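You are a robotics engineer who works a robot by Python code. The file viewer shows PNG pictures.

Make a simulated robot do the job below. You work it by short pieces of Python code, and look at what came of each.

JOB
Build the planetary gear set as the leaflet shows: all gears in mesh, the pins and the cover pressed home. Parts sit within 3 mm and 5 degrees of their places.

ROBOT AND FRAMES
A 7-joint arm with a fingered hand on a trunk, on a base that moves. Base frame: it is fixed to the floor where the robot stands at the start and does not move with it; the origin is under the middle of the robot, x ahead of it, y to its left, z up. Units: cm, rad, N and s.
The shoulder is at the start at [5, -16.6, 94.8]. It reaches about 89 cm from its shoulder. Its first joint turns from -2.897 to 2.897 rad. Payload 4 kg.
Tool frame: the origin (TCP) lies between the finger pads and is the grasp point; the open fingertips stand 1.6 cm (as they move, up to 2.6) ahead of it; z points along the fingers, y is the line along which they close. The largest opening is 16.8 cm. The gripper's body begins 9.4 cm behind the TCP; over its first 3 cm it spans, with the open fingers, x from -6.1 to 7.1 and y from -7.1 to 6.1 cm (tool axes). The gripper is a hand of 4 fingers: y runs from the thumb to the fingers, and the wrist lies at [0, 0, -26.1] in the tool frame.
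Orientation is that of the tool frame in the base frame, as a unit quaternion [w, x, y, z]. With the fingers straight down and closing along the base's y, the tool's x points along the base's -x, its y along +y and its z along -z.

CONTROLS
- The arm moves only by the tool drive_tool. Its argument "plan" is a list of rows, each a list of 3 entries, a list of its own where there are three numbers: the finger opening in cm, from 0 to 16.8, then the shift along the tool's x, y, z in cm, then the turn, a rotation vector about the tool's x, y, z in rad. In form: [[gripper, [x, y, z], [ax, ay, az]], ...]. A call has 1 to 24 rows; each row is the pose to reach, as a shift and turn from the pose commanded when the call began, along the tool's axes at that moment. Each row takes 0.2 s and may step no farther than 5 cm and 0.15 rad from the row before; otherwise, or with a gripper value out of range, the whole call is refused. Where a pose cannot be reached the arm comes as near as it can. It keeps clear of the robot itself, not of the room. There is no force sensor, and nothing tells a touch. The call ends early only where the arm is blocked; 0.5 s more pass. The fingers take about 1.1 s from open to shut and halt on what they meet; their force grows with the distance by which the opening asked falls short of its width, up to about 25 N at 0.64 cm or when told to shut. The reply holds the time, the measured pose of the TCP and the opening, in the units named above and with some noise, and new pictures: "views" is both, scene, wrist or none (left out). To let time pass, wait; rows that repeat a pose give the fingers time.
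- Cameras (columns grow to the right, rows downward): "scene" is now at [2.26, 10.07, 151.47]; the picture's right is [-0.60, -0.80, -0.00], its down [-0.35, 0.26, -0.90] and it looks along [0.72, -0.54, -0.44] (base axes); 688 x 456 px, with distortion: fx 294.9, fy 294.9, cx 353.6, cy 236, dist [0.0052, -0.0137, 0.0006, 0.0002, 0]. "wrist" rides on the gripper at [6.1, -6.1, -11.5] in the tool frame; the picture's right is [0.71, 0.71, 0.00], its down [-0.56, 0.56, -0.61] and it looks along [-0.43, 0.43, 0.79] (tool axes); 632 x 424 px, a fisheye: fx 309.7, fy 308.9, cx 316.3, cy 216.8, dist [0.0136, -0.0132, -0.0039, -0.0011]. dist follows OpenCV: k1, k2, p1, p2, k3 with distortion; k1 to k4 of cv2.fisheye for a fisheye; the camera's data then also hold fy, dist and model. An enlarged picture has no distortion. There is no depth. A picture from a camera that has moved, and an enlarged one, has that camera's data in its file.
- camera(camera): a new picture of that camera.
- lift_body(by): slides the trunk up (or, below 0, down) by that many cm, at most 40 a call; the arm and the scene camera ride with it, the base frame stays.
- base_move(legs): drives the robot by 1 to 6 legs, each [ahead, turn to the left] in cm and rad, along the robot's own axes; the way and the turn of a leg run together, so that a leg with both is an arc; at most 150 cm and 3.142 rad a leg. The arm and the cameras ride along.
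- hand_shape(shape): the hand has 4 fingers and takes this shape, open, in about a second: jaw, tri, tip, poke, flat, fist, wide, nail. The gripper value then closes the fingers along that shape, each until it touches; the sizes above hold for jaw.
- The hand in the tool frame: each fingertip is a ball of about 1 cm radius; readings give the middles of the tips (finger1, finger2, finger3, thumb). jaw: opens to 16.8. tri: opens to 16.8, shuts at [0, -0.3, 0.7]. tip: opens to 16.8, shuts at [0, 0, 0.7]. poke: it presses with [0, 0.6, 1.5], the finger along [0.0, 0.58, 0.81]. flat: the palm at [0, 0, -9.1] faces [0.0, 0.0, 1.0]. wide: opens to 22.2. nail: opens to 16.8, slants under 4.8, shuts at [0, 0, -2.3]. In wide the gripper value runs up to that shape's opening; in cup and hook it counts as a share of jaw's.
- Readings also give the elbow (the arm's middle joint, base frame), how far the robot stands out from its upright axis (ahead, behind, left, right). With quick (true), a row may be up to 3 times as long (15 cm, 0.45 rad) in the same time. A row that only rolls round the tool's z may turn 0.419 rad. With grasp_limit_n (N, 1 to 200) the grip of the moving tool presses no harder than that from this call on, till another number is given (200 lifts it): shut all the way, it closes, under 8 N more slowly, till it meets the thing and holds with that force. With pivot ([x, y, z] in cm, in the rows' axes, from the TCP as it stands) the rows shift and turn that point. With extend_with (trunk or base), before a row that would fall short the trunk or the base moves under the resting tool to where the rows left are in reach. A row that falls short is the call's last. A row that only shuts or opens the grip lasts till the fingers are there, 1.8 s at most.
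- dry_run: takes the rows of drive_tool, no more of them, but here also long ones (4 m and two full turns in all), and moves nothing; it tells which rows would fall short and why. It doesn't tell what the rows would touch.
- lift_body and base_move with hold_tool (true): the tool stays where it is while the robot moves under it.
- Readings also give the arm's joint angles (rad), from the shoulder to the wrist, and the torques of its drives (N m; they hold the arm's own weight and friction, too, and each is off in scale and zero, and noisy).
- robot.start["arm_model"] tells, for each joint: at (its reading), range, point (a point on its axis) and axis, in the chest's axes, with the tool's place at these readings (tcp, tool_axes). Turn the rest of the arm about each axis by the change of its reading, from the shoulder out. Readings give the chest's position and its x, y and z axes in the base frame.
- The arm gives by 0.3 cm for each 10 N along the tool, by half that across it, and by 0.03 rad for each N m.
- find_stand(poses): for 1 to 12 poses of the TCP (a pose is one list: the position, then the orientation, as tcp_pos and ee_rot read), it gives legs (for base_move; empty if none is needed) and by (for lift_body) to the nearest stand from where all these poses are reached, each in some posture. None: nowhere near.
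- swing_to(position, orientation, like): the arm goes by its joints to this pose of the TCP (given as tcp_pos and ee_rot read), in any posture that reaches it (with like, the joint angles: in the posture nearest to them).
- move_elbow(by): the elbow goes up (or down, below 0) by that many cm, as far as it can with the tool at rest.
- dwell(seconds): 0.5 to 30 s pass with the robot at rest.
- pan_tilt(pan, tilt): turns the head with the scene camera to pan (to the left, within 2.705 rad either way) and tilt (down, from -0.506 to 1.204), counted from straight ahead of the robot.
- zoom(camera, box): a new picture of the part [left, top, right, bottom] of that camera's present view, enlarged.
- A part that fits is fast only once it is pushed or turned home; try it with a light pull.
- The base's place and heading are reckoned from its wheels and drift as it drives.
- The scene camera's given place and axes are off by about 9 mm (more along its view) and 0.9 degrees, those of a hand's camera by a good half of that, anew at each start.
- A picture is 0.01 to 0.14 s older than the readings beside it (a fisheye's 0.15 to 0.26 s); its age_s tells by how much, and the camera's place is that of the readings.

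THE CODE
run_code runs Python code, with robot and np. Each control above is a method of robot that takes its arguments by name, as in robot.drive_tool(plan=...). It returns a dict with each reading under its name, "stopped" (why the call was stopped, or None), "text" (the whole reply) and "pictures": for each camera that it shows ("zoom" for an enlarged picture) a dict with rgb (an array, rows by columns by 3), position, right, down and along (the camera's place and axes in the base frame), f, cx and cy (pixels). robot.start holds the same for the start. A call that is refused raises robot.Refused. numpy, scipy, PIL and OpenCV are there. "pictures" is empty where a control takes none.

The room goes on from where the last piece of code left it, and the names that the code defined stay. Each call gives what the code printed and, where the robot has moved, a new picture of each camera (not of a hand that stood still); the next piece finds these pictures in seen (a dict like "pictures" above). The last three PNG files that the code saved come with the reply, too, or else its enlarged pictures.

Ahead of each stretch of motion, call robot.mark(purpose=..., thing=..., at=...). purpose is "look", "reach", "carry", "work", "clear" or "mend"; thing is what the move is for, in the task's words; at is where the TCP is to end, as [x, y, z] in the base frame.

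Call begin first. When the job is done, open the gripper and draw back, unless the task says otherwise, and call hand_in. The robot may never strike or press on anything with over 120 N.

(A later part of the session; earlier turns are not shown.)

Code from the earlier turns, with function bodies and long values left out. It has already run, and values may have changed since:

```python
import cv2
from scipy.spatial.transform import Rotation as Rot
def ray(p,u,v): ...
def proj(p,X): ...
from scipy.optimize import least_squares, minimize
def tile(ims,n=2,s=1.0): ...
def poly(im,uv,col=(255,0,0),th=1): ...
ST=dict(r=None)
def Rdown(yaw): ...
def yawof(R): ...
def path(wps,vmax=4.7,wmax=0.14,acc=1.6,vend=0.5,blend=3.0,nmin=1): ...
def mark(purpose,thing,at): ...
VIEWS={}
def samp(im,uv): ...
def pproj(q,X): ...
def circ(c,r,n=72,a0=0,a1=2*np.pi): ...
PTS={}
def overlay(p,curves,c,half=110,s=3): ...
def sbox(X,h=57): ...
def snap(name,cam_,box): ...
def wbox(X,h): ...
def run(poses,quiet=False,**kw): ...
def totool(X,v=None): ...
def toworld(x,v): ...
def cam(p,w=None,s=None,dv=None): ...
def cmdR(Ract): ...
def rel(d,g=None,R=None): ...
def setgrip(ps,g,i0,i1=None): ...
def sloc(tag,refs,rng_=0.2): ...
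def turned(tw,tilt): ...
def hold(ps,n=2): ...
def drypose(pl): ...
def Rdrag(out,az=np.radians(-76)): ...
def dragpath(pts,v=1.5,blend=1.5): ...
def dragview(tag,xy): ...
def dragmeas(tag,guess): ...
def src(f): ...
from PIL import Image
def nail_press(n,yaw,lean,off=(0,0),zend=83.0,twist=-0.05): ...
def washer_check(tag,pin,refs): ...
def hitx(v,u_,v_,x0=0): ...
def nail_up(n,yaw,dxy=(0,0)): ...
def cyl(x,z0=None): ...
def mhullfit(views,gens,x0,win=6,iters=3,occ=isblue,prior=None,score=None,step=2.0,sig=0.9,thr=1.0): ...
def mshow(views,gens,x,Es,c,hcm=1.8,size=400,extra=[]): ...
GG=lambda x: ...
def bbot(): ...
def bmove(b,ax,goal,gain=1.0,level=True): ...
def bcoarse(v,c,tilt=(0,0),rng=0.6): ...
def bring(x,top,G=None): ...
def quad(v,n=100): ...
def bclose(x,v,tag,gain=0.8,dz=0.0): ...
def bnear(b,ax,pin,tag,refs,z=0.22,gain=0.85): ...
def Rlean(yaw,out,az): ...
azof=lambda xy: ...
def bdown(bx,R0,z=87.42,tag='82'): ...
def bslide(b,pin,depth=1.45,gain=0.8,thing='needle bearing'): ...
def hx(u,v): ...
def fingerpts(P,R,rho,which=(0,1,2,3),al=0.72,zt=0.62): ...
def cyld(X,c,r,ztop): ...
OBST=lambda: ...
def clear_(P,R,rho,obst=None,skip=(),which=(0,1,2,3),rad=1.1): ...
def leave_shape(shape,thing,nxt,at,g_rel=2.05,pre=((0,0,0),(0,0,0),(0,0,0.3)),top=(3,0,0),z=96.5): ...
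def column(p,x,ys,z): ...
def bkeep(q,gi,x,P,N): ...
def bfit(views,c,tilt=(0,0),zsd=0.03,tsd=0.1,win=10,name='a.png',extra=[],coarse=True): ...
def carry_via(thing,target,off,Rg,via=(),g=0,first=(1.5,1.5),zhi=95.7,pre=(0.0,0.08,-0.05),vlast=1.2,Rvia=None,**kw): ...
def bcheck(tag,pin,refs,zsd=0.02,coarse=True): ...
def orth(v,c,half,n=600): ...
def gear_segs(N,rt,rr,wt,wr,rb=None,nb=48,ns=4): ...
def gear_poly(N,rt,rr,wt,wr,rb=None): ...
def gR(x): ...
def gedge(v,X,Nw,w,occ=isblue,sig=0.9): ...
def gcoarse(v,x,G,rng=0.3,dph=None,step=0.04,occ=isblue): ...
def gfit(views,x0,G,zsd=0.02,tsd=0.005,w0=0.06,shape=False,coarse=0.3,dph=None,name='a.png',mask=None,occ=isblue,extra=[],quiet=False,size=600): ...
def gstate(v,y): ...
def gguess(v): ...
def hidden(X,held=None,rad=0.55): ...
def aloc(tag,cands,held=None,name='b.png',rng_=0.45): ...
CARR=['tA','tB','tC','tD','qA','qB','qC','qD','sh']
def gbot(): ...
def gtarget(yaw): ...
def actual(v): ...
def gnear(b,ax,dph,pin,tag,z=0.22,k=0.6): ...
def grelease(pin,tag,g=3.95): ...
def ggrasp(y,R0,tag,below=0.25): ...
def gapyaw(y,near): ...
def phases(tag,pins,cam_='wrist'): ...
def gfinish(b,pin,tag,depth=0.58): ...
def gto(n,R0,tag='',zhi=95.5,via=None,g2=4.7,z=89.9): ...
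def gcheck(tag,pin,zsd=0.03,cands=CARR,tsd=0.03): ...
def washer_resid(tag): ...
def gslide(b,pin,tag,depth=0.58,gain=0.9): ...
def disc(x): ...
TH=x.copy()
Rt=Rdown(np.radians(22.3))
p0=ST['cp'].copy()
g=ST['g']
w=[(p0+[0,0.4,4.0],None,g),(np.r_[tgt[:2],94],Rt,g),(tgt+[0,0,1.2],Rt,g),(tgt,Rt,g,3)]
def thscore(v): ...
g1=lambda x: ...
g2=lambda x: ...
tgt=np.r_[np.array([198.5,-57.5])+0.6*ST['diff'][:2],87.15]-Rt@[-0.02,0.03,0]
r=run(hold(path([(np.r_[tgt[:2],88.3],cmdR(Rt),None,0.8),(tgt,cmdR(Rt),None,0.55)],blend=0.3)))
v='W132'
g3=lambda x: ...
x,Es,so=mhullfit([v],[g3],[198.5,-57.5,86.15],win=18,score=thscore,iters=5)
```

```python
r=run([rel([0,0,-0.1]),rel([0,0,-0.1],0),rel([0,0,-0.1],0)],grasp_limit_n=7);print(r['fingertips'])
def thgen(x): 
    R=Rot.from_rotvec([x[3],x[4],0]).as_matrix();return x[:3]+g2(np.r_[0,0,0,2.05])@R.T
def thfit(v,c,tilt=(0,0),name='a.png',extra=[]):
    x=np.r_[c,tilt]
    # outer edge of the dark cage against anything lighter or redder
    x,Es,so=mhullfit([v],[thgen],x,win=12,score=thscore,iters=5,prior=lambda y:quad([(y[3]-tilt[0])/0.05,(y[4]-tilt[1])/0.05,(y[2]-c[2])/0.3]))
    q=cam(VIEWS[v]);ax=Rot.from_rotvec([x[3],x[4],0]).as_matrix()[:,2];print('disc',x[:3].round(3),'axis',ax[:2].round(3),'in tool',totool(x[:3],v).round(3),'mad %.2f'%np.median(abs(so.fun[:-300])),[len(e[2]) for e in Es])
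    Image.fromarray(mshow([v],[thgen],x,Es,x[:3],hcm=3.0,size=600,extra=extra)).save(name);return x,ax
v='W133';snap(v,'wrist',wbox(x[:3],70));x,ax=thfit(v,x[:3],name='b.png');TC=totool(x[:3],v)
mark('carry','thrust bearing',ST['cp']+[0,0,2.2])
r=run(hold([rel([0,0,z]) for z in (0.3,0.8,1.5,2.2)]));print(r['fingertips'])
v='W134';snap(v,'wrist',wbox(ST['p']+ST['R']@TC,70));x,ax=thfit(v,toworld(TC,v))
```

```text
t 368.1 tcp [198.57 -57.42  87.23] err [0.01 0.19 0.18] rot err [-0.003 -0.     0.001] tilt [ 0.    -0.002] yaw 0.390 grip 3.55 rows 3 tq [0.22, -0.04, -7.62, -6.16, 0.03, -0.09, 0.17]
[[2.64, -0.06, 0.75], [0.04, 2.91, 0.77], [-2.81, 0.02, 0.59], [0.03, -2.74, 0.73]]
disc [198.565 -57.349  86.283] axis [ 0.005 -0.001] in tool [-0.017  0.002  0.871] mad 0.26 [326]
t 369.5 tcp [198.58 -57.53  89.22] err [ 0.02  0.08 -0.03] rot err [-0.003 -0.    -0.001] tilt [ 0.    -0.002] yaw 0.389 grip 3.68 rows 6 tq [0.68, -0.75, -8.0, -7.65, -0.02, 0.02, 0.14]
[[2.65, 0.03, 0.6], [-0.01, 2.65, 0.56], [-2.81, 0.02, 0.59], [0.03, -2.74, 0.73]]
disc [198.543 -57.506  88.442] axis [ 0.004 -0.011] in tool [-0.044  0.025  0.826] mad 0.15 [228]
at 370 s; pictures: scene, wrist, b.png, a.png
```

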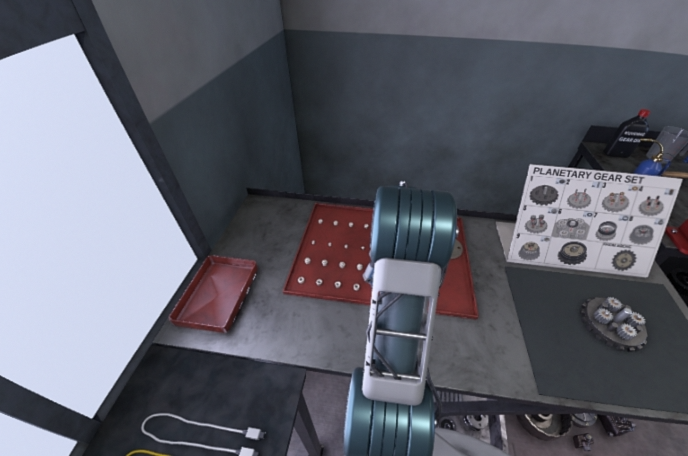

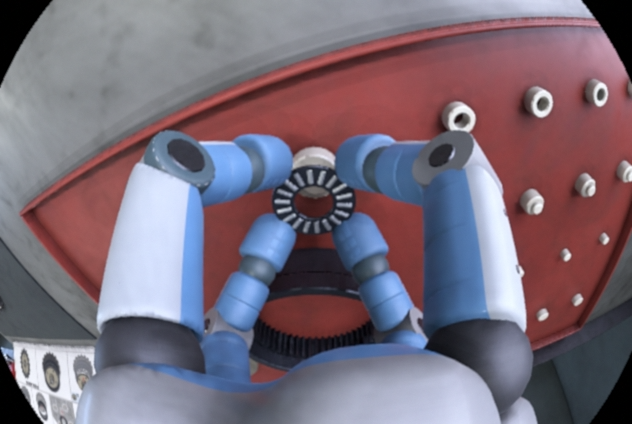

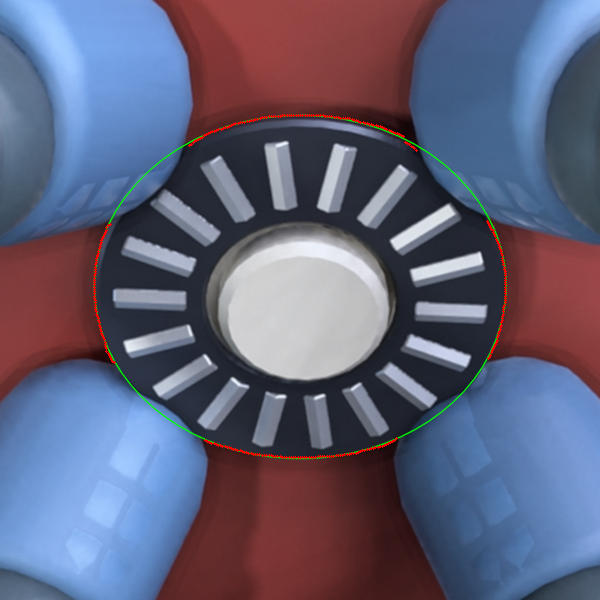

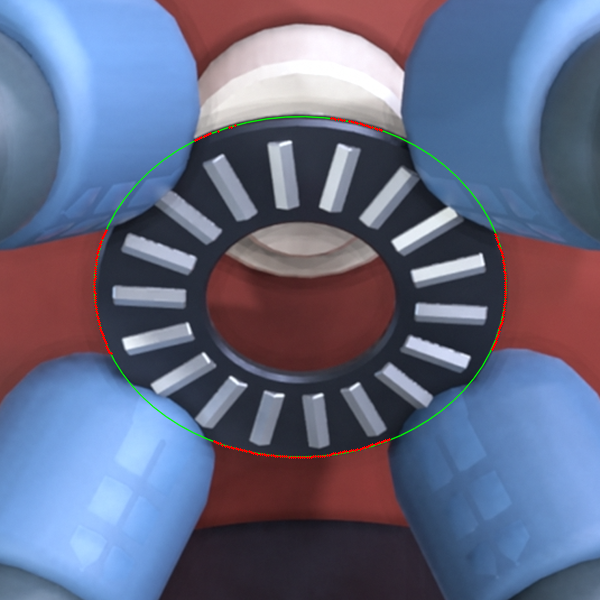

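```python
TC=totool(x[:3],v);Rg=Rdown(np.radians(40.6))
r=carry_via('thrust bearing',PTS['sh']+[0,0,0.45],TC,Rg,first=(1.5,1.5),zhi=95.5,pre=(0,0.05,0));print(r['fingertips'])
def thcheck(tag):
    global TC,thscore
    aloc(tag,[c for c in CARR if c!='sh'],(TC-[0,0,0.1],2.05,0.3));v='W'+tag;snap(v,'wrist',wbox(ST['p']+ST['R']@TC,70));actual(v)
    thscore=lambda v:-v.mean(-1)
    x,ax=thfit(v,toworld(TC,v),extra=[circ(PTS['sh'],0.7)]);TC=totool(x[:3],v);print('rel shaft top',(x[:3]-PTS['sh']).round(3));return x,ax
x,ax=thcheck('135')
```

```text
t 373.9 tcp [137.97 -50.54  93.05] err [-0.1  -0.08 -0.31] rot err [-0.    -0.004  0.003] tilt [ 0.004 -0.   ] yaw 0.711 grip 3.68 rows 20 tq [0.27, -0.11, -11.65, -8.52, 0.05, -0.14, 0.11]
[[2.65, 0.03, 0.6], [-0.01, 2.65, 0.56], [-2.65, -0.02, 0.65], [-0.01, -2.71, 0.71]]
aloc ['tA', 'qA', 'qD'] -> ['tA', 'qA', 'qD'] [-0.097  0.024  0.029] [ 0.    -0.    -0.001] res [ 0.6  0.7 -0.2  0.8 -0.6 -2. ]
actual [137.835 -50.471  93.105] tilt [ 0.004 -0.   ] yaw 0.712 diff to cmd [-0.24  -0.006 -0.253]
disc [137.81  -50.743  91.945] axis [0.008 0.048] in tool [-0.2    0.187  1.16 ] mad 0.15 [156]
rel shaft top [-0.247 -0.181 -0.137]
at 374 s; pictures: scene, wrist, b.png, a.png
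```

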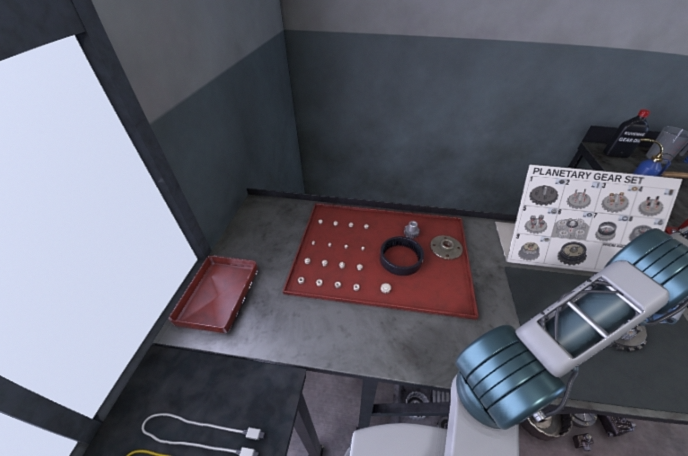

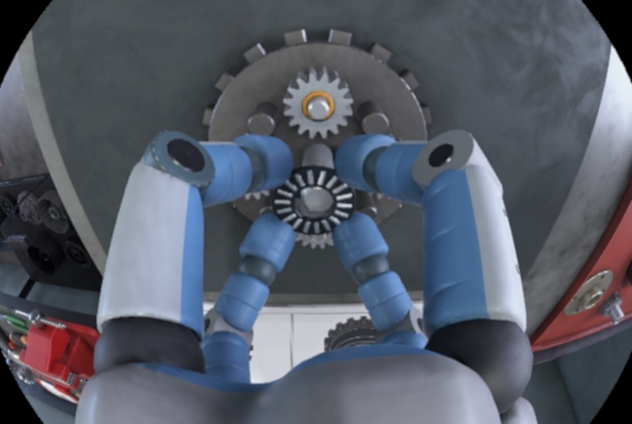

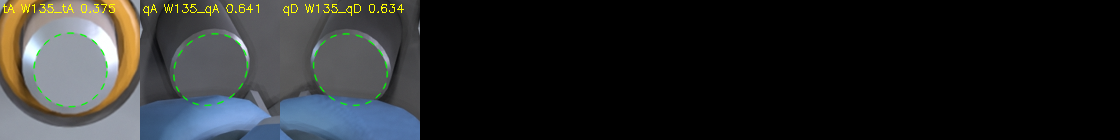

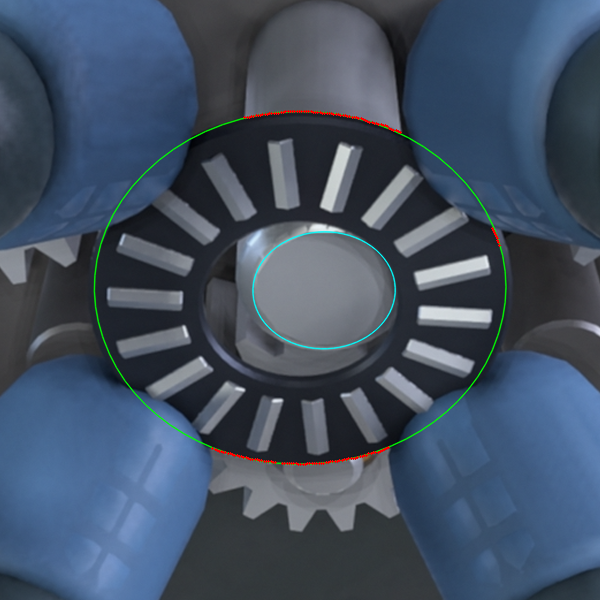

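```python
def toolortho(v,c,half=2.3,n=460):
    q=cam(VIEWS[v]);t=np.linspace(-half,half,n);X,Y=np.meshgrid(t,t);P=q['TP']+np.stack([X+c[0],Y+c[1],np.full_like(X,c[2])],-1)@q['TR'].T
    return samp(VIEWS[v]['rgb'].astype(np.float32),pproj(q,P)),np.hypot(X,Y)
TC0=np.array([-0.044,0.025,0.826])
def thmatch(v,c0):
    A,rr=toolortho('W134',TC0-[0,0,0.1],n=230);m=(rr>1.05)&(rr<1.8);hp=lambda I:(cv2.GaussianBlur(I.mean(2),(0,0),1.0)-cv2.GaussianBlur(I.mean(2),(0,0),7));a=np.tanh(hp(A)/15)
    def f(c):
        B,_=toolortho(v,c-[0,0,0.1],n=230);b=np.tanh(hp(B)/15);return -np.corrcoef(a[m],b[m])[0,1]
    so=minimize(f,c0,method='Nelder-Mead',options=dict(xatol=0.003,fatol=1e-4,initial_simplex=np.r_[[c0],c0+np.eye(3)*0.06]));print('match',so.x.round(3),-so.fun);return so.x
TC=thmatch('W135',TC0);xw=toworld(TC,'W135');print(xw-PTS['sh'])
Image.fromarray(tile([toolortho(v_,TC0)[0].astype(np.uint8) for v_ in ('W134','W135')],2)).save('a.png')
```

```text
match [-0.051  0.039  0.816] 0.9757906777185438
[-0.232  0.028  0.207]
at 374 s; pictures: a.png
```

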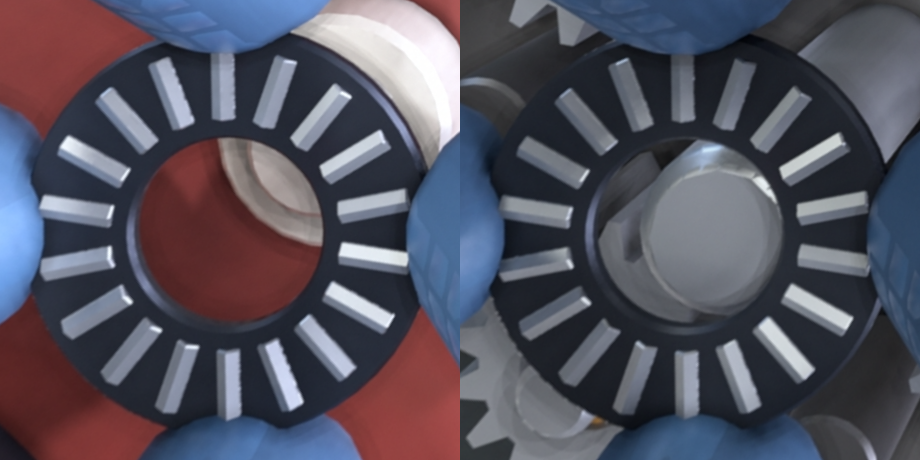

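```python
d=np.array([0.18,-0.03,-0.62]);mark('carry','thrust bearing',ST['cp']+d)
r=run(hold([rel(d*[1,1,0]),rel(d*[1,1,0.4]),rel(d)]))
def thcheck(tag):
    global TC
    aloc(tag,[c for c in CARR if c!='sh'],(TC-[0,0,0.1],2.05,0.3));v='W'+tag;snap(v,'wrist',wbox(ST['p']+ST['R']@TC,70));actual(v)
    TC=thmatch(v,TC);xw=toworld(TC,v);print('rel shaft top',(xw-PTS['sh']).round(3))
    Image.fromarray(overlay(VIEWS[v],[circ(xw+[0,0,0.08],0.95),circ(PTS['sh'],0.7)],xw,250,1.3)).save('a.png');return xw
xw=thcheck('136')
```

```text
t 375.0 tcp [138.12 -50.48  92.82] err [0.11 0.02 0.34] rot err [-0.004  0.     0.006] tilt [-0.    -0.004] yaw 0.715 grip 3.68 rows 5 tq [1.09, 0.66, -9.98, -6.73, 0.27, 0.49, 0.19]
aloc ['tA', 'tC', 'qA', 'qD'] -> ['tA', 'tC', 'qA', 'qD'] [-0.005 -0.057  0.005] [ 0. -0. -0.] res [-0.2  0.7  0.1 -0.5  0.5  0.4 -0.3 -0.7]
actual [138.114 -50.42   92.744] tilt [ 0.    -0.004] yaw 0.714 diff to cmd [0.099 0.081 0.259]
match [-0.015 -0.006  0.656] 0.9583734532616784
rel shaft top [0.042 0.134 0.007]
at 375 s; pictures: scene, wrist, b.png, a.png
```

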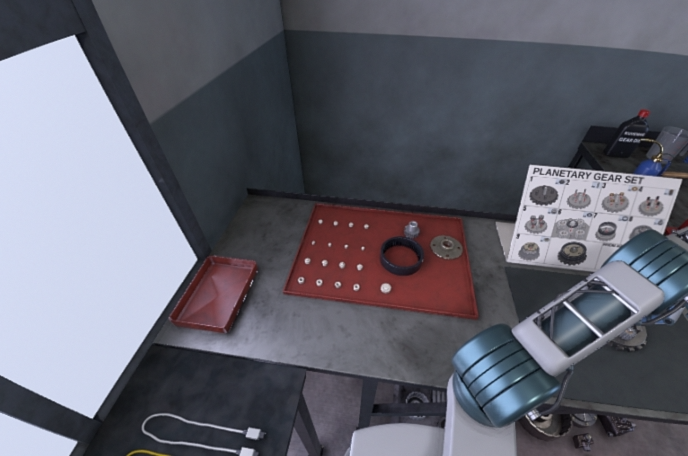

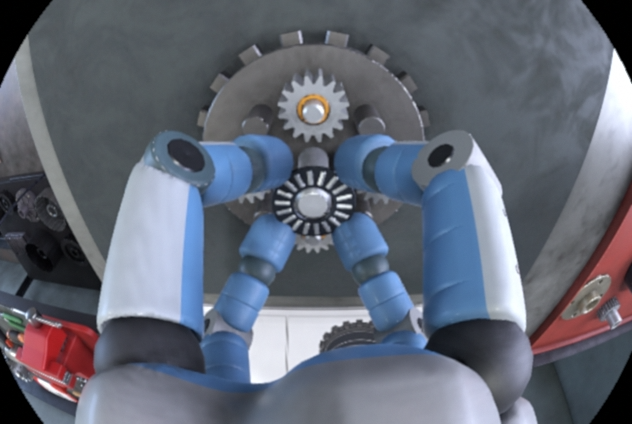

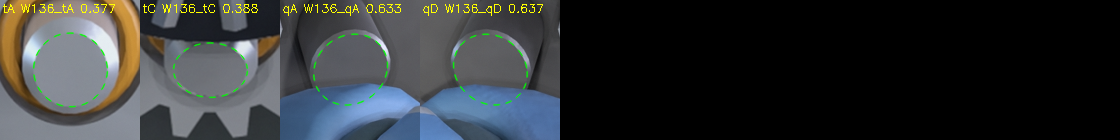

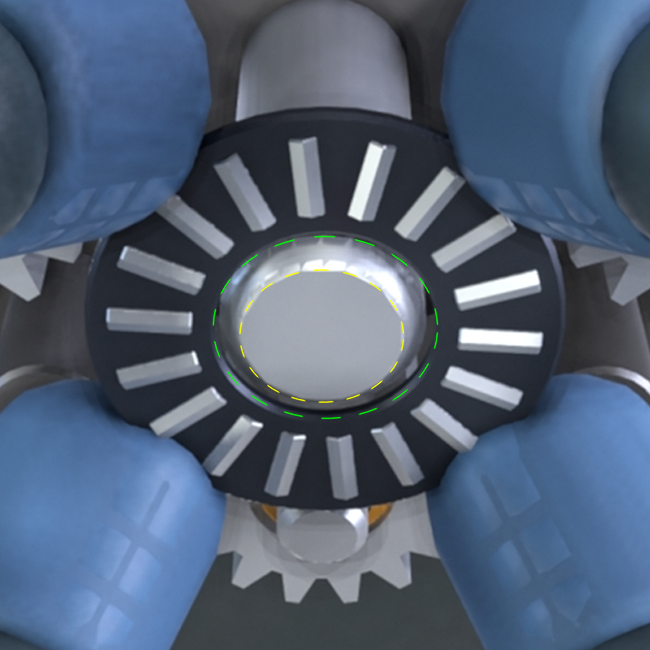

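```python
d=np.array([-0.05,-0.13,0]);mark('carry','thrust bearing',ST['cp']+d+[0,0,-0.3])
r=run(hold([rel(d+[0,0,0.12]),rel(d+[0,0,0.05]),rel(d+[0,0,-0.2])]))
xw=thcheck('137')
```

```text
t 376.1 tcp [138.1  -50.61  92.28] err [ 0.04 -0.06 -0.26] rot err [-0.    -0.004  0.004] tilt [ 0.004 -0.   ] yaw 0.713 grip 3.68 rows 5 tq [0.49, -0.25, -11.56, -8.54, 0.2, 0.06, 0.13]
aloc ['tA', 'tC', 'qA'] -> ['tA', 'tC', 'qA'] [-0.034 -0.005  0.051] [ 0.  0. -0.] res [-0.1  0.6 -0.4 -0.   0.4 -0.6]
actual [138.084 -50.487  92.28 ] tilt [ 0.003 -0.001] yaw 0.713 diff to cmd [ 0.02   0.062 -0.265]
match [ 0.009 -0.026  0.669] 0.9456747774356965
rel shaft top [ 0.019  0.1   -0.471]
at 376 s; pictures: scene, wrist, b.png, a.png
```

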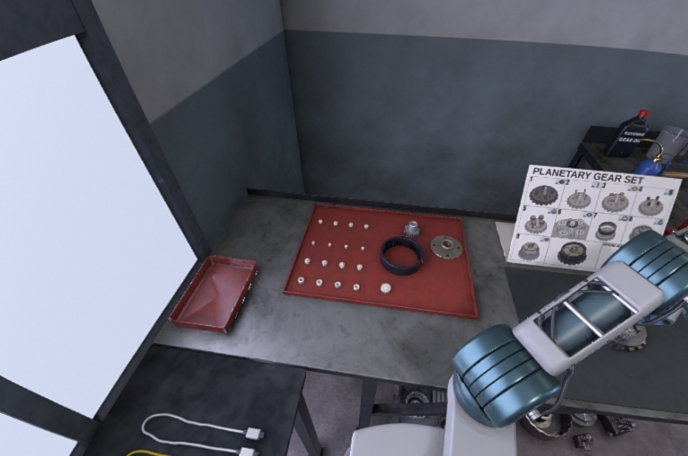

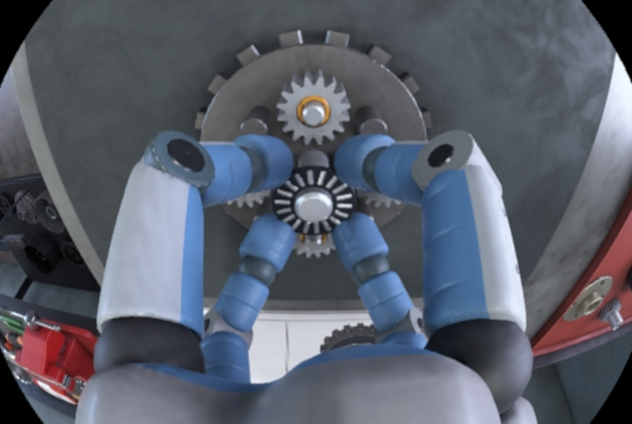

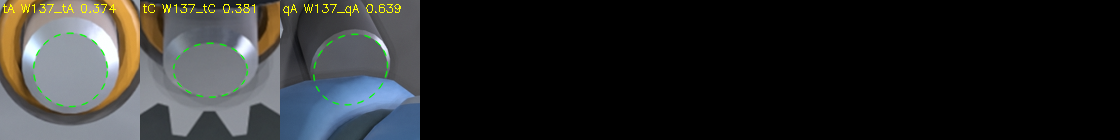

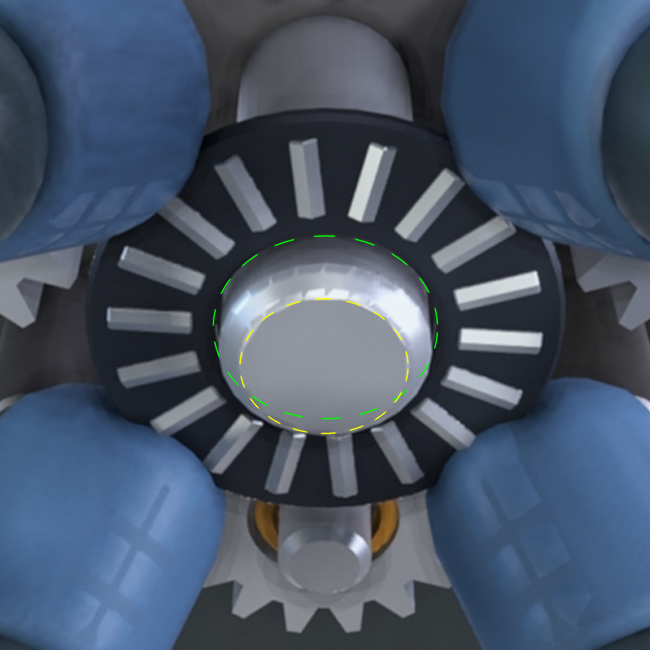

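```python
d=np.array([0,-0.04,91.6-ST['cp'][2]]);mark('carry','thrust bearing',ST['cp']+d)
r=run([rel(d*f_) for f_ in (0.4,0.8,1.0,1.0)])
mark('clear','thrust bearing',ST['cp']+[0,0,0.5])
r=run([rel([0,0,0],4.7)]+hold([rel([0,0,0.2],4.7),rel([0,0,0.5],4.7)],2));print(r['fingertips'])
aloc('138',CARR,None);v='W138';c=np.r_[PTS['sh'][:2],87.45];snap(v,'wrist',wbox(c,62));actual(v)
Image.fromarray(overlay(VIEWS[v],[circ(c,2.05)],c,300,1.2)).save('a.png');o=phases('138',['tA'])
```

```text
t 377.0 tcp [138.21 -50.5   91.7 ] err [0.13 0.03 0.1 ] rot err [-0.    -0.004  0.004] tilt [ 0.004 -0.   ] yaw 0.713 grip 3.71 rows 4 tq [-0.03, -0.44, -11.54, -8.34, 0.09, 0.22, 0.12]
t 378.8 tcp [138.05 -50.62  92.23] err [-0.03 -0.09  0.13] rot err [-0.    -0.004  0.004] tilt [ 0.004 -0.   ] yaw 0.713 grip 4.61 rows 5 tq [0.81, -0.79, -11.26, -8.93, 0.01, -0.04, 0.16]
[[3.21, -0.02, 0.6], [0.03, 3.32, 0.64], [-3.33, -0.02, 0.74], [0.03, -3.37, 0.71]]
aloc ['tA', 'tC', 'sh'] -> ['tA', 'tC', 'sh'] [ 0.005 -0.018 -0.007] [-0.  0.  0.] res [-0.2  0.3 -0.1  0.6  0.3 -0.9]
actual [138.157 -50.516  92.186] tilt [ 0.004 -0.001] yaw 0.713 diff to cmd [0.073 0.011 0.086]
tA rel seat [-0.01 -0.07 -0.02] phase error -0.16
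at 379 s; pictures: scene, wrist, b.png, a.png
```

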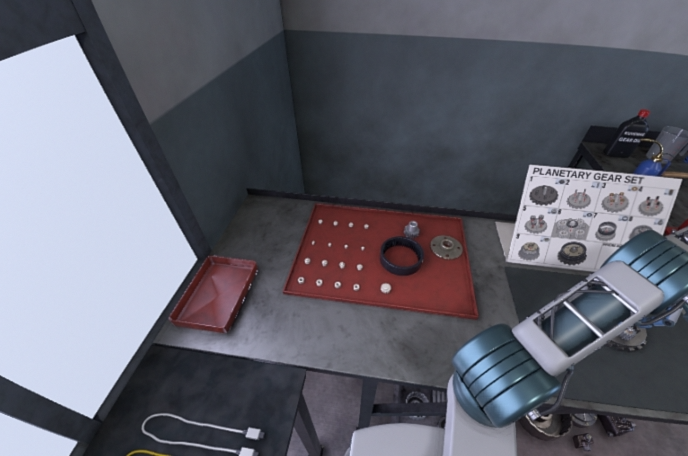

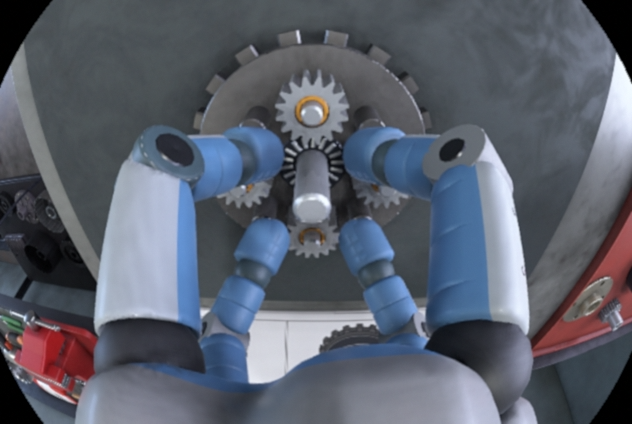

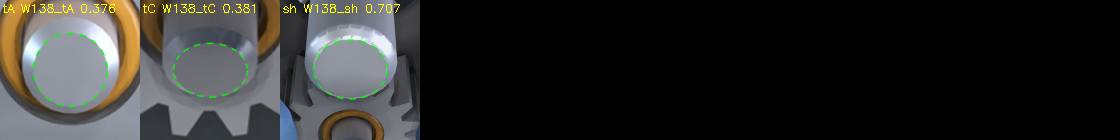

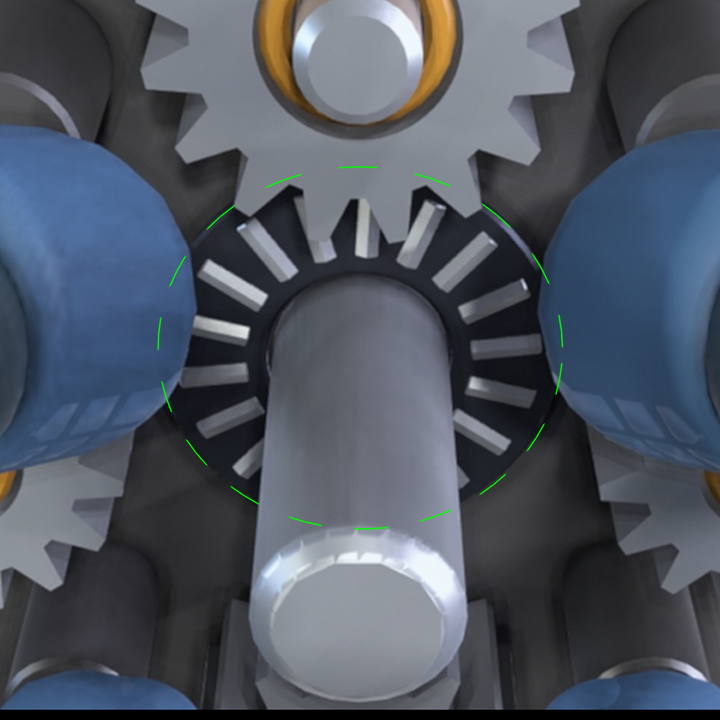

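```python
sloc('138',['o1','o2','o3','o4'],rng_=0.3)
RC=np.array([193.64,-69.25,88.73]);p=snap('S138r','scene',sbox(RC-[0,0,1.5],45))
im=np.clip((p['rgb']/255.)**0.55*1.25*255-40,0,255).astype(np.uint8);Image.fromarray(im).resize((1376,904),Image.LANCZOS).save('a.png')
def bright(im): return np.clip((im/255.)**0.55*1.5*255-50,0,255).astype(np.uint8)
Image.fromarray(bright(orth('S138r',np.r_[RC[:2],87.45],7.5,900))).save('b.png')
```

```text
sloc ['o1', 'o2', 'o3', 'o4'] res [ 1.3  0.3 -0.  -0.7 -0.3  0.  -0.8 -0.1]
at 379 s; pictures: a.png, b.png
```

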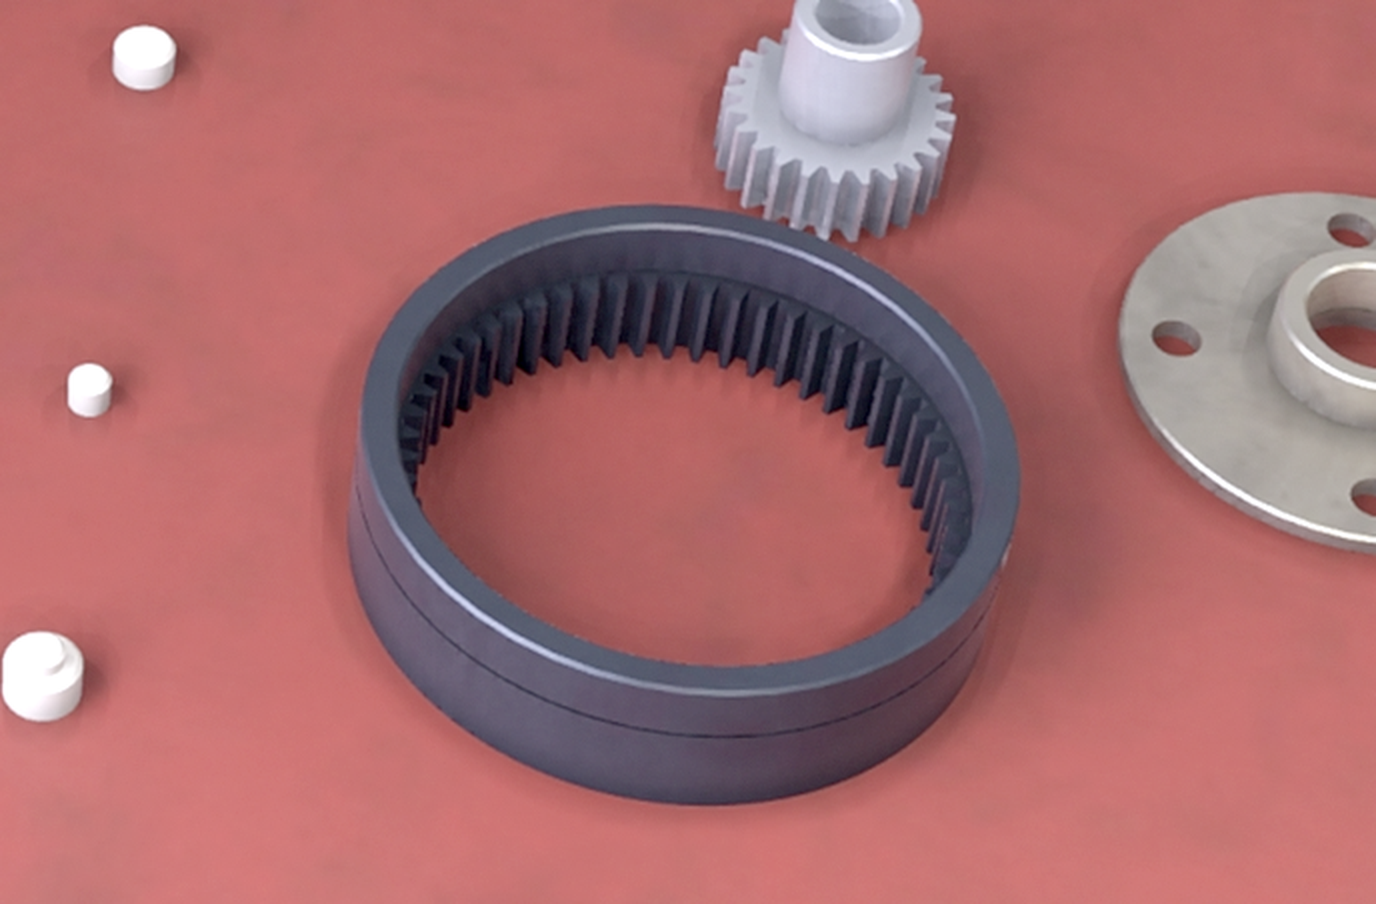

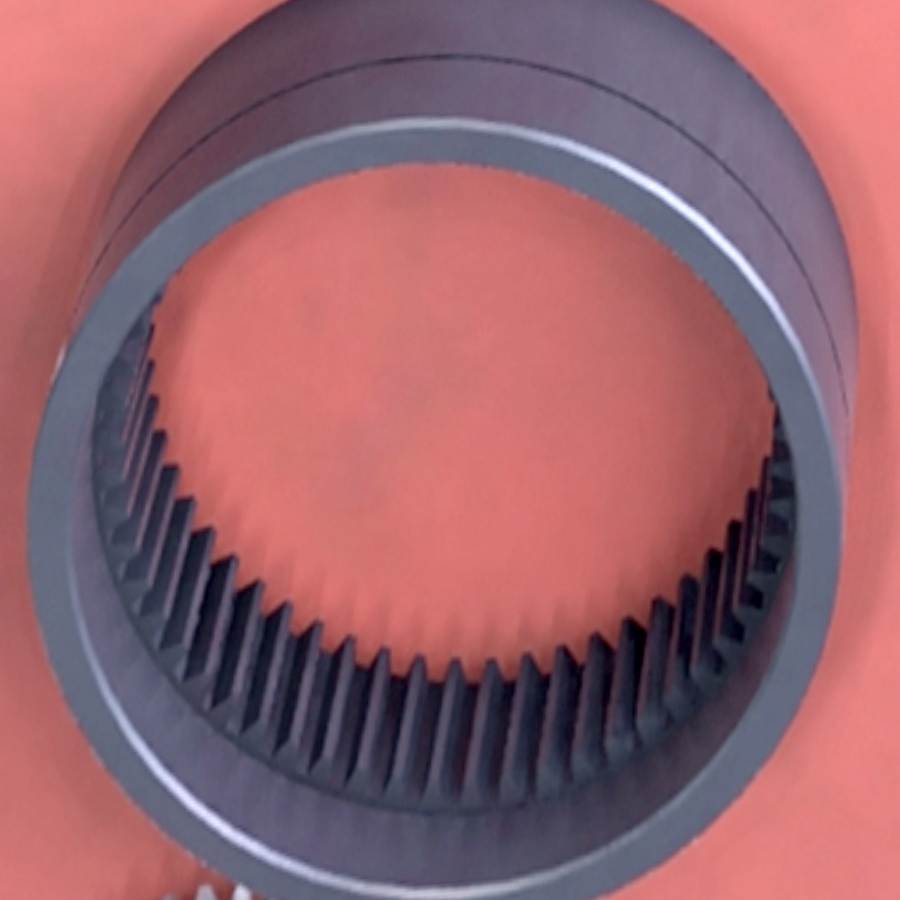

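```python
ZF=85.2
def rgen(x): return np.r_[circ([x[0],x[1],ZF+0.1],x[3],120),circ([x[0],x[1],ZF],x[3]-0.1,120),circ([x[0],x[1],ZF+x[2]-0.1],x[3],120),circ([x[0],x[1],ZF+x[2]],x[3]-0.1,120)]
red=lambda v:(v[...,0]-v[...,2])/(v[...,0]+v[...,2]+10)*200
x,Es,so=mhullfit(['S138r'],[rgen],[193.64,-69.25,3.5,6.68],win=6,score=lambda v:-v[...,0],occ=None,iters=4);print(x,np.median(abs(so.fun)));RX=x.copy()
Image.fromarray(bright(mshow(['S138r'],[rgen],x,Es,np.r_[x[:2],87],hcm=8,size=700))).save('a.png')
def polar(v,c,R,a,rs):
    P=np.stack([rs[:,None]*np.cos(a)[None],rs[:,None]*np.sin(a)[None],0*rs[:,None]*a[None]],-1)@R.T+c;return samp(VIEWS[v]['rgb'].astype(np.float32),pproj(cam(VIEWS[v]),P))
az=np.arctan2(x[1]-cam(VIEWS['S138r'])['position'][1],x[0]-cam(VIEWS['S138r'])['position'][0]);a=az+np.radians(np.linspace(-50,50,1200));rs=np.linspace(5.1,6.2,130)
im=polar('S138r',np.r_[x[:2],ZF],np.eye(3),a,rs);Image.fromarray(bright(im)).save('b.png')
s=im[(rs>5.5)&(rs<5.7),:,0].mean(0);s=(s-s.mean())*np.hanning(len(s))
for N in range(52,61):
    z=(-s*np.exp(1j*N*a)).sum();print(N,round(abs(z)),'tooth at %.2f'%(np.degrees(np.angle(z))/N%(360/N)))
```

```text
[193.622 -69.292   3.713   6.673] 0.06837202003617904
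52 1180 tooth at 5.35
53 2341 tooth at 3.16
54 3767 tooth at 1.14
55 5201 tooth at 5.77
56 6344 tooth at 3.82
57 6937 tooth at 1.95
58 6842 tooth at 0.14
59 6085 tooth at 4.49
60 4847 tooth at 2.69
at 379 s; pictures: a.png, b.png
```

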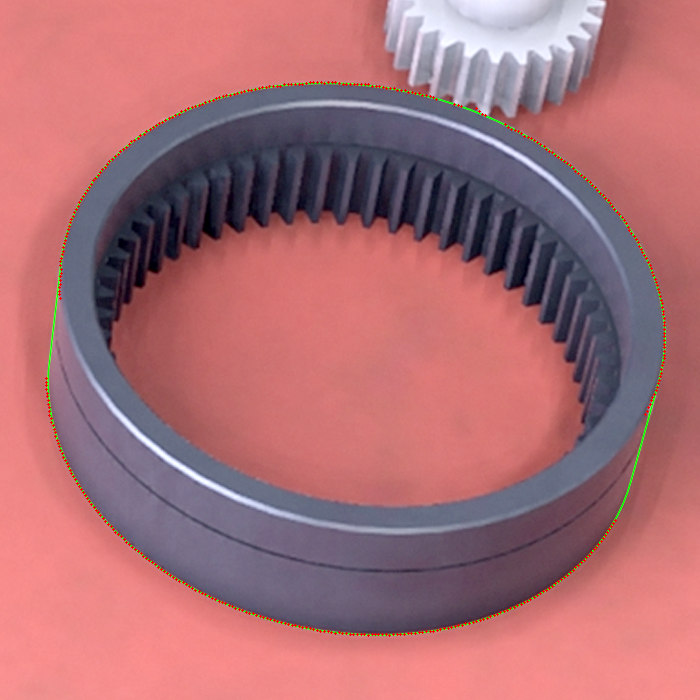

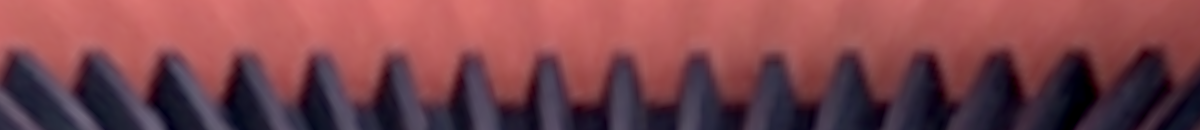

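```python
Rt=Rdown(np.radians(29.4));tgt=np.r_[RX[:2],91.6];mark('reach','ring gear',tgt);p0=ST['cp'].copy();g=ST['g']
w=[(p0+[0,0,3.8],None,g),(np.r_[tgt[:2]+[-3,1],95.5],Rt,g),(tgt+[0,0,1.2],Rt,g),(tgt,Rt,g,3)]
r=run(hold(setgrip(path(w,blend=3.0),15.0,4)));print(r['fingertips'])
v='W139';snap(v,'wrist',[166,30,466,330]);actual(v)
x=np.r_[RX[:2],ZF];im=bright(VIEWS[v]['rgb']).copy();q=cam(VIEWS[v])
for c_ in (circ(x+[0,0,3.6],6.67,200),circ(x,6.67,200),circ(x+[0,0,0.05],5.43,200)): 
    uv=proj(q,c_)
    for j in range(0,196,4): poly(im,uv[j:j+3],(0,255,0))
Image.fromarray(im).resize((1100,1100)).save('a.png')
sloc('139',['tA','tB','tC','tD','sh']);o=phases('139',['tA','tB','tC','tD'],'scene');Image.fromarray(VIEWS['P139tA']['rgb']).save('b.png')
```

```text
t 382.5 tcp [193.52 -69.1   91.77] err [-0.1   0.19  0.17] rot err [ 0.003 -0.003  0.003] tilt [0.003 0.003] yaw 0.516 grip 15.0 rows 18 tq [0.0, -0.02, -10.32, -8.09, -0.1, -0.09, 0.14]
[[8.44, -0.02, 0.69], [0.03, 8.51, 0.77], [-8.39, 0.01, 0.77], [-0.02, -8.5, 0.72]]
actual [193.579 -68.994  91.816] tilt [0.004 0.003] yaw 0.515 diff to cmd [-0.043  0.298  0.216]
sloc ['tA', 'tB', 'tC', 'tD', 'sh'] res [ 0.5  0.5 -1.  -0.4 -1.4  0.4  1.2 -0.4  0.5 -0.2]
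tA rel seat [ 0.01 -0.05  0.01] phase error -0.26
tB rel seat [-0.    0.01  0.01] phase error 0.06
tC rel seat [-0.04 -0.07  0.  ] phase error 0.04
tD rel seat [0.04 0.02 0.01] phase error 0.60
at 383 s; pictures: scene, wrist, a.png, b.png
```

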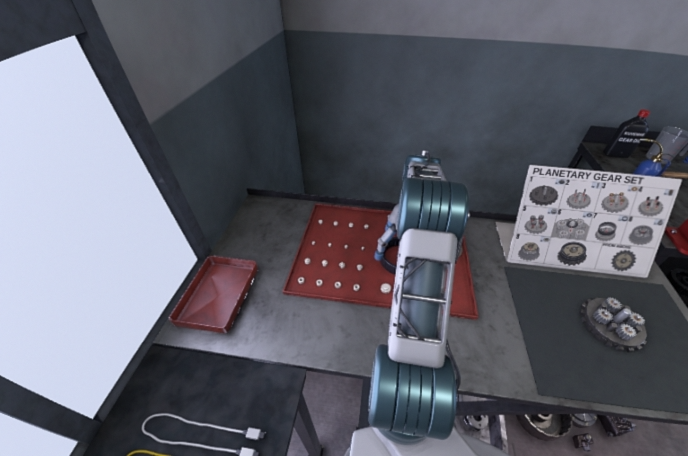

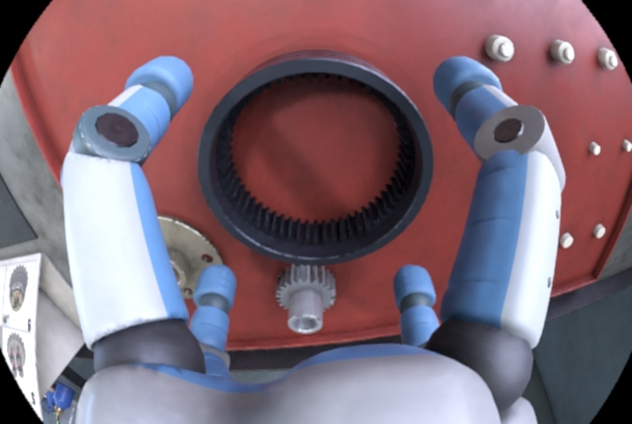

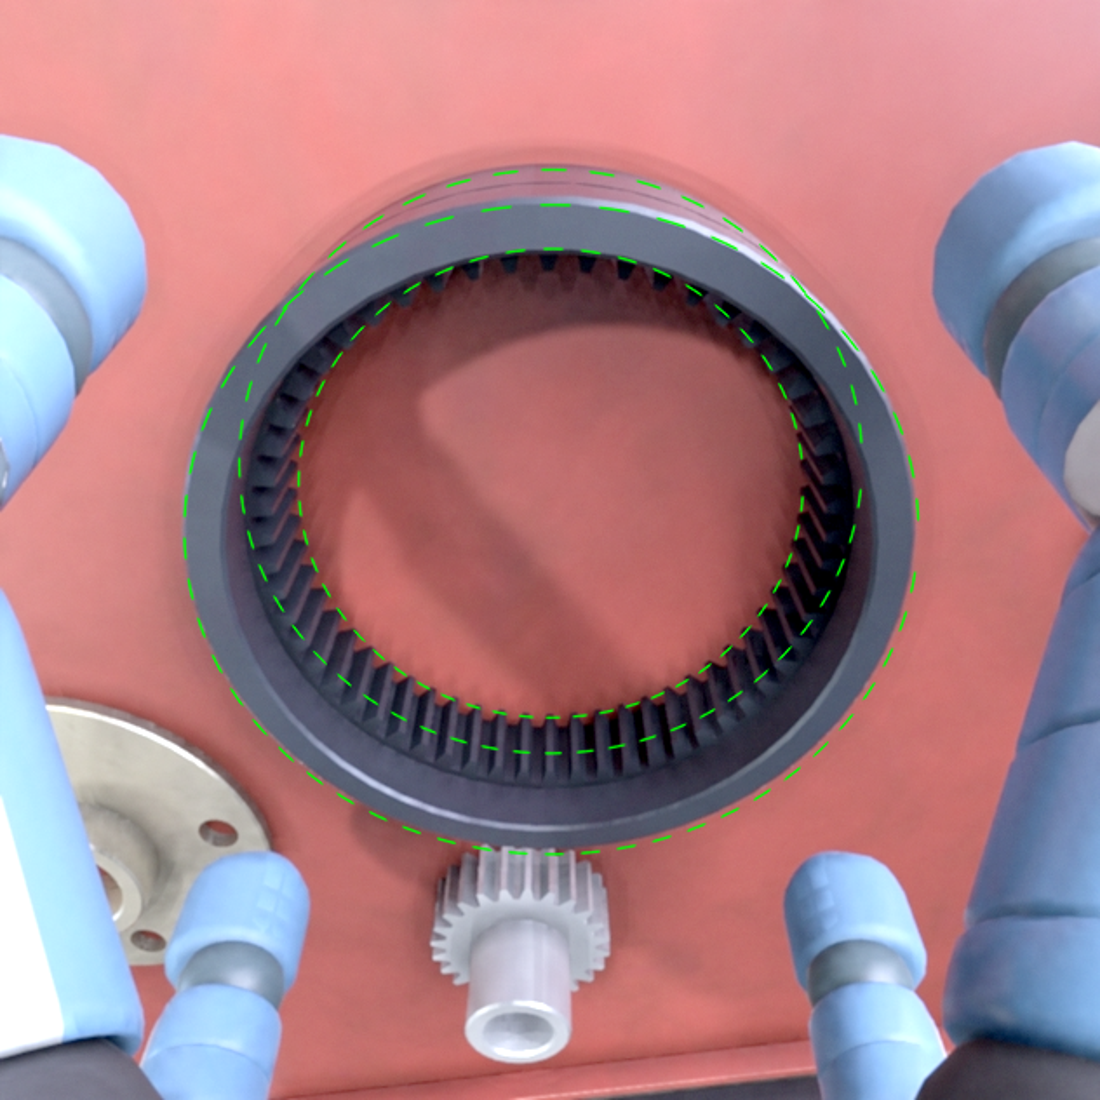

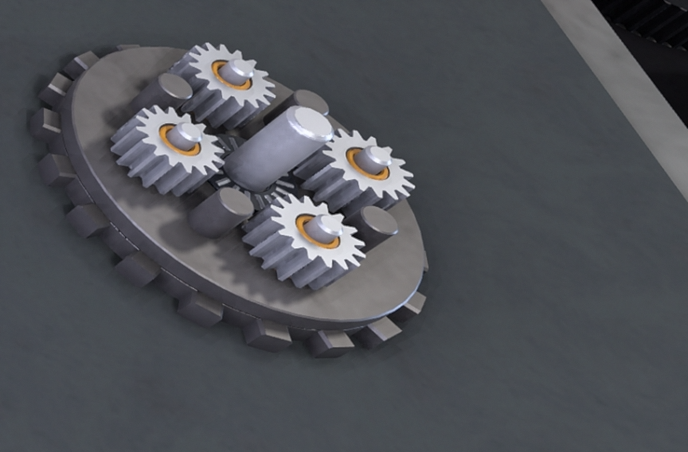

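```python
RS=dict(rt=5.43,rr=5.85,wt=0.12,wr=0.39,ht=2.2,H=3.6,Ro=6.67,Ri=5.95)
def ringpts(S):
    """edge points in the ring's frame (origin: middle of the underside); kind 0 teeth below, 1 teeth above, 2 outer below, 3 outer above, 4 inner edge of the top"""
    P,N=gear_segs(56,S['rt'],S['rr'],S['wt'],S['wr'],ns=2);m=(np.arange(len(P))%6)!=5;P,N=P[m],N[m]
    C=circ([0,0,0],1,121)[:-1]
    X=np.r_[P,P+[0,0,S['ht']],C*S['Ro']+[0,0,0.05],C*S['Ro']+[0,0,S['H']-0.05],C*S['Ri']+[0,0,S['H']-0.03]];Nn=np.r_[N,N,C,C,-C]
    return X,Nn,np.r_[np.zeros(len(P)),np.ones(len(P)),np.full(120,2),np.full(120,3),np.full(120,4)].astype(int)
def ringsnap(tag,c,R=np.eye(3),h=62):
    vs=[];azc=yawof(ST['R'])+np.pi/4
    for i,a in enumerate(azc+np.radians([0,60,120,180,240,300])):
        v='R%s_%d'%(tag,i);snap(v,'wrist',wbox(c+R@[6*np.cos(a),6*np.sin(a),1.8],h if i in(2,3,4) else h+14));vs.append(v)
    return vs
def rfit(views,x0,free=(),w0=0.15,score=lambda v:v[...,0],kinds=(0,1,2,3,4),sd=(1,1,0.5,0.05,0.05,1),name='a.png',thr=0.8,it=4,S0=None):
    S0=dict(S0 or RS);x0=np.array(x0,float);y=np.r_[x0,[S0[k] for k in free]];Sof=lambda y:dict(S0,**dict(zip(free,y[6:])))
    for it_ in range(it):
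        X,Nn,K=ringpts(Sof(y));R=gR(y);Xw=y[:3]+X@R.T;Nw=Nn@R.T;obs_=[];w=w0 if it_<it-2 else min(w0,0.06)
        for v in views:
            p=VIEWS[v];q=cam(p);C=(q['position']-y[:3])@R;face=((C-X)*Nn).sum(1)/np.linalg.norm((C-X)[:,:2],axis=1);rad=((C-X)[:,:2]*X[:,:2]).sum(1)/np.linalg.norm((C-X)[:,:2],axis=1)/np.linalg.norm(X[:,:2],axis=1)
            S=Sof(y);top=X+(C-X)*((S['H']-X[:,2])/(C[2]-X[:,2]))[:,None];open_=np.hypot(top[:,0],top[:,1])<S['Ri']-0.08
            vis=np.where(K==0,(face>0.05)&(rad<-0.55)&open_,np.where(K==1,(face<-0.05)&(rad>0.3)&open_,np.where(K==2,face>0.25,np.where(K==3,face<-0.1,False))))&np.isin(K,kinds)
            if 'bl' not in p: p['bl']=cv2.GaussianBlur(p['rgb'].astype(np.float32),(0,0),0.9)
            o=np.linspace(-w,w,31);uv=pproj(q,Xw[:,None]+o[None,:,None]*Nw[:,None]);val=samp(p['bl'],uv);g=np.gradient(score(val),axis=1)/(o[1]-o[0])*np.linalg.norm(y[:3]-q['position'])/q['f']
            H_,W_=p['rgb'].shape[:2];vis&=~(((uv[...,0]<2)|(uv[...,1]<2)|(uv[...,0]>W_-3)|(uv[...,1]>H_-3)).any(1))&~((val[...,2]>val[...,0]*1.45)&(val[...,2]>70)).any(1)
            k=g[:,1:-1].argmax(1)+1;i=np.arange(len(X));a,b,d=g[i,k-1],g[i,k],g[i,k+1];off=np.clip(0.5*(a-d)/np.minimum(a-2*b+d,-1e-9),-1,1);ok=vis&(b>thr)&(b>=a)&(b>=d)&(k>1)&(k<29)
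            if ok.sum()>2: E=(uv[i,k]+off[:,None]*(uv[i,k+1]-uv[i,k-1])/2)[ok];obs_.append((v,q,ok,np.array([ray(q,*e)[1] for e in E]),E))
        def f(y):
            X_,N_,_=ringpts(Sof(y)) if free else (X,Nn,K);R=gR(y);out=[]
            for v,q,ok,dirs,E in obs_:
                C=(q['position']-y[:3])@R;D=dirs@R;Hh=C+D*((X_[ok,2]-C[2])/D[:,2])[:,None];out.append(((Hh-X_[ok])*N_[ok]).sum(1)/max(0.012,0.5*np.linalg.norm(C)/q['f']))
            return np.r_[np.concatenate(out),quad((y[:6]-x0)/sd)]
        so=least_squares(f,y,loss='cauchy',f_scale=1.0,x_scale=0.02);y=so.x
    print('rfit',y[:3].round(3),'axis',gR(y)[:2,2].round(4),'tooth at %.2f'%(np.degrees(y[5])%(360/56)),dict(zip(free,y[6:].round(3))),'mad %.2f'%np.median(abs(so.fun[:-600])),[np.bincount(K[o_[2]],minlength=4).tolist() for o_ in obs_])
    if name:
        ims=[];S=Sof(y);R=gR(y);G=gear_poly(56,S['rt'],S['rr'],S['wt'],S['wr'])
        for v,q,ok,dirs,E in obs_:
            im=bright(VIEWS[v]['rgb']).copy()
            for cv_,col in ((G,(0,255,0)),(G+[0,0,S['ht']],(255,255,0)),(circ([0,0,S['H']-0.05],S['Ro'],120),(0,255,255))): poly(im,proj(q,y[:3]+cv_@R.T),col)
            for e in E: cv2.circle(im,tuple(int(round(a_)) for a_ in e),2,(255,0,255),-1)
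            ims.append(cv2.resize(im,(500,500),interpolation=cv2.INTER_AREA))
        Image.fromarray(tile(ims,3)).save(name)
    return y
vs=ringsnap('139',np.r_[RX[:2],ZF])
y=rfit(vs,[193.62,-69.2,ZF,0,0,np.radians(3.68)],kinds=(2,3),w0=0.3,sd=(1,1,0.01,0.002,0.002,0.001),name=None)
y=rfit(vs,y,free=('rt','wt','wr','ht','H','Ro'),sd=(1,1,0.01,0.002,0.002,1),w0=0.13,it=5)
```

```text
rfit [193.611 -69.197  85.153] axis [0.001 0.004] tooth at 3.68 {} mad 0.50 [[0, 0, 16, 0], [0, 0, 7, 18], [0, 0, 0, 34], [0, 0, 0, 25], [0, 0, 0, 33], [0, 0, 5, 17]]
rfit [193.602 -69.226  85.153] axis [0.001 0.006] tooth at 3.98 {'rt': np.float64(5.422), 'wt': np.float64(0.161), 'wr': np.float64(0.428), 'ht': np.float64(2.209), 'H': np.float64(3.539), 'Ro': np.float64(6.696)} mad 0.43 [[0, 23, 16, 0], [14, 8, 7, 18], [36, 0, 0, 34], [61, 0, 0, 26], [33, 0, 0, 33], [14, 8, 4, 18]]
at 383 s; pictures: a.png
```

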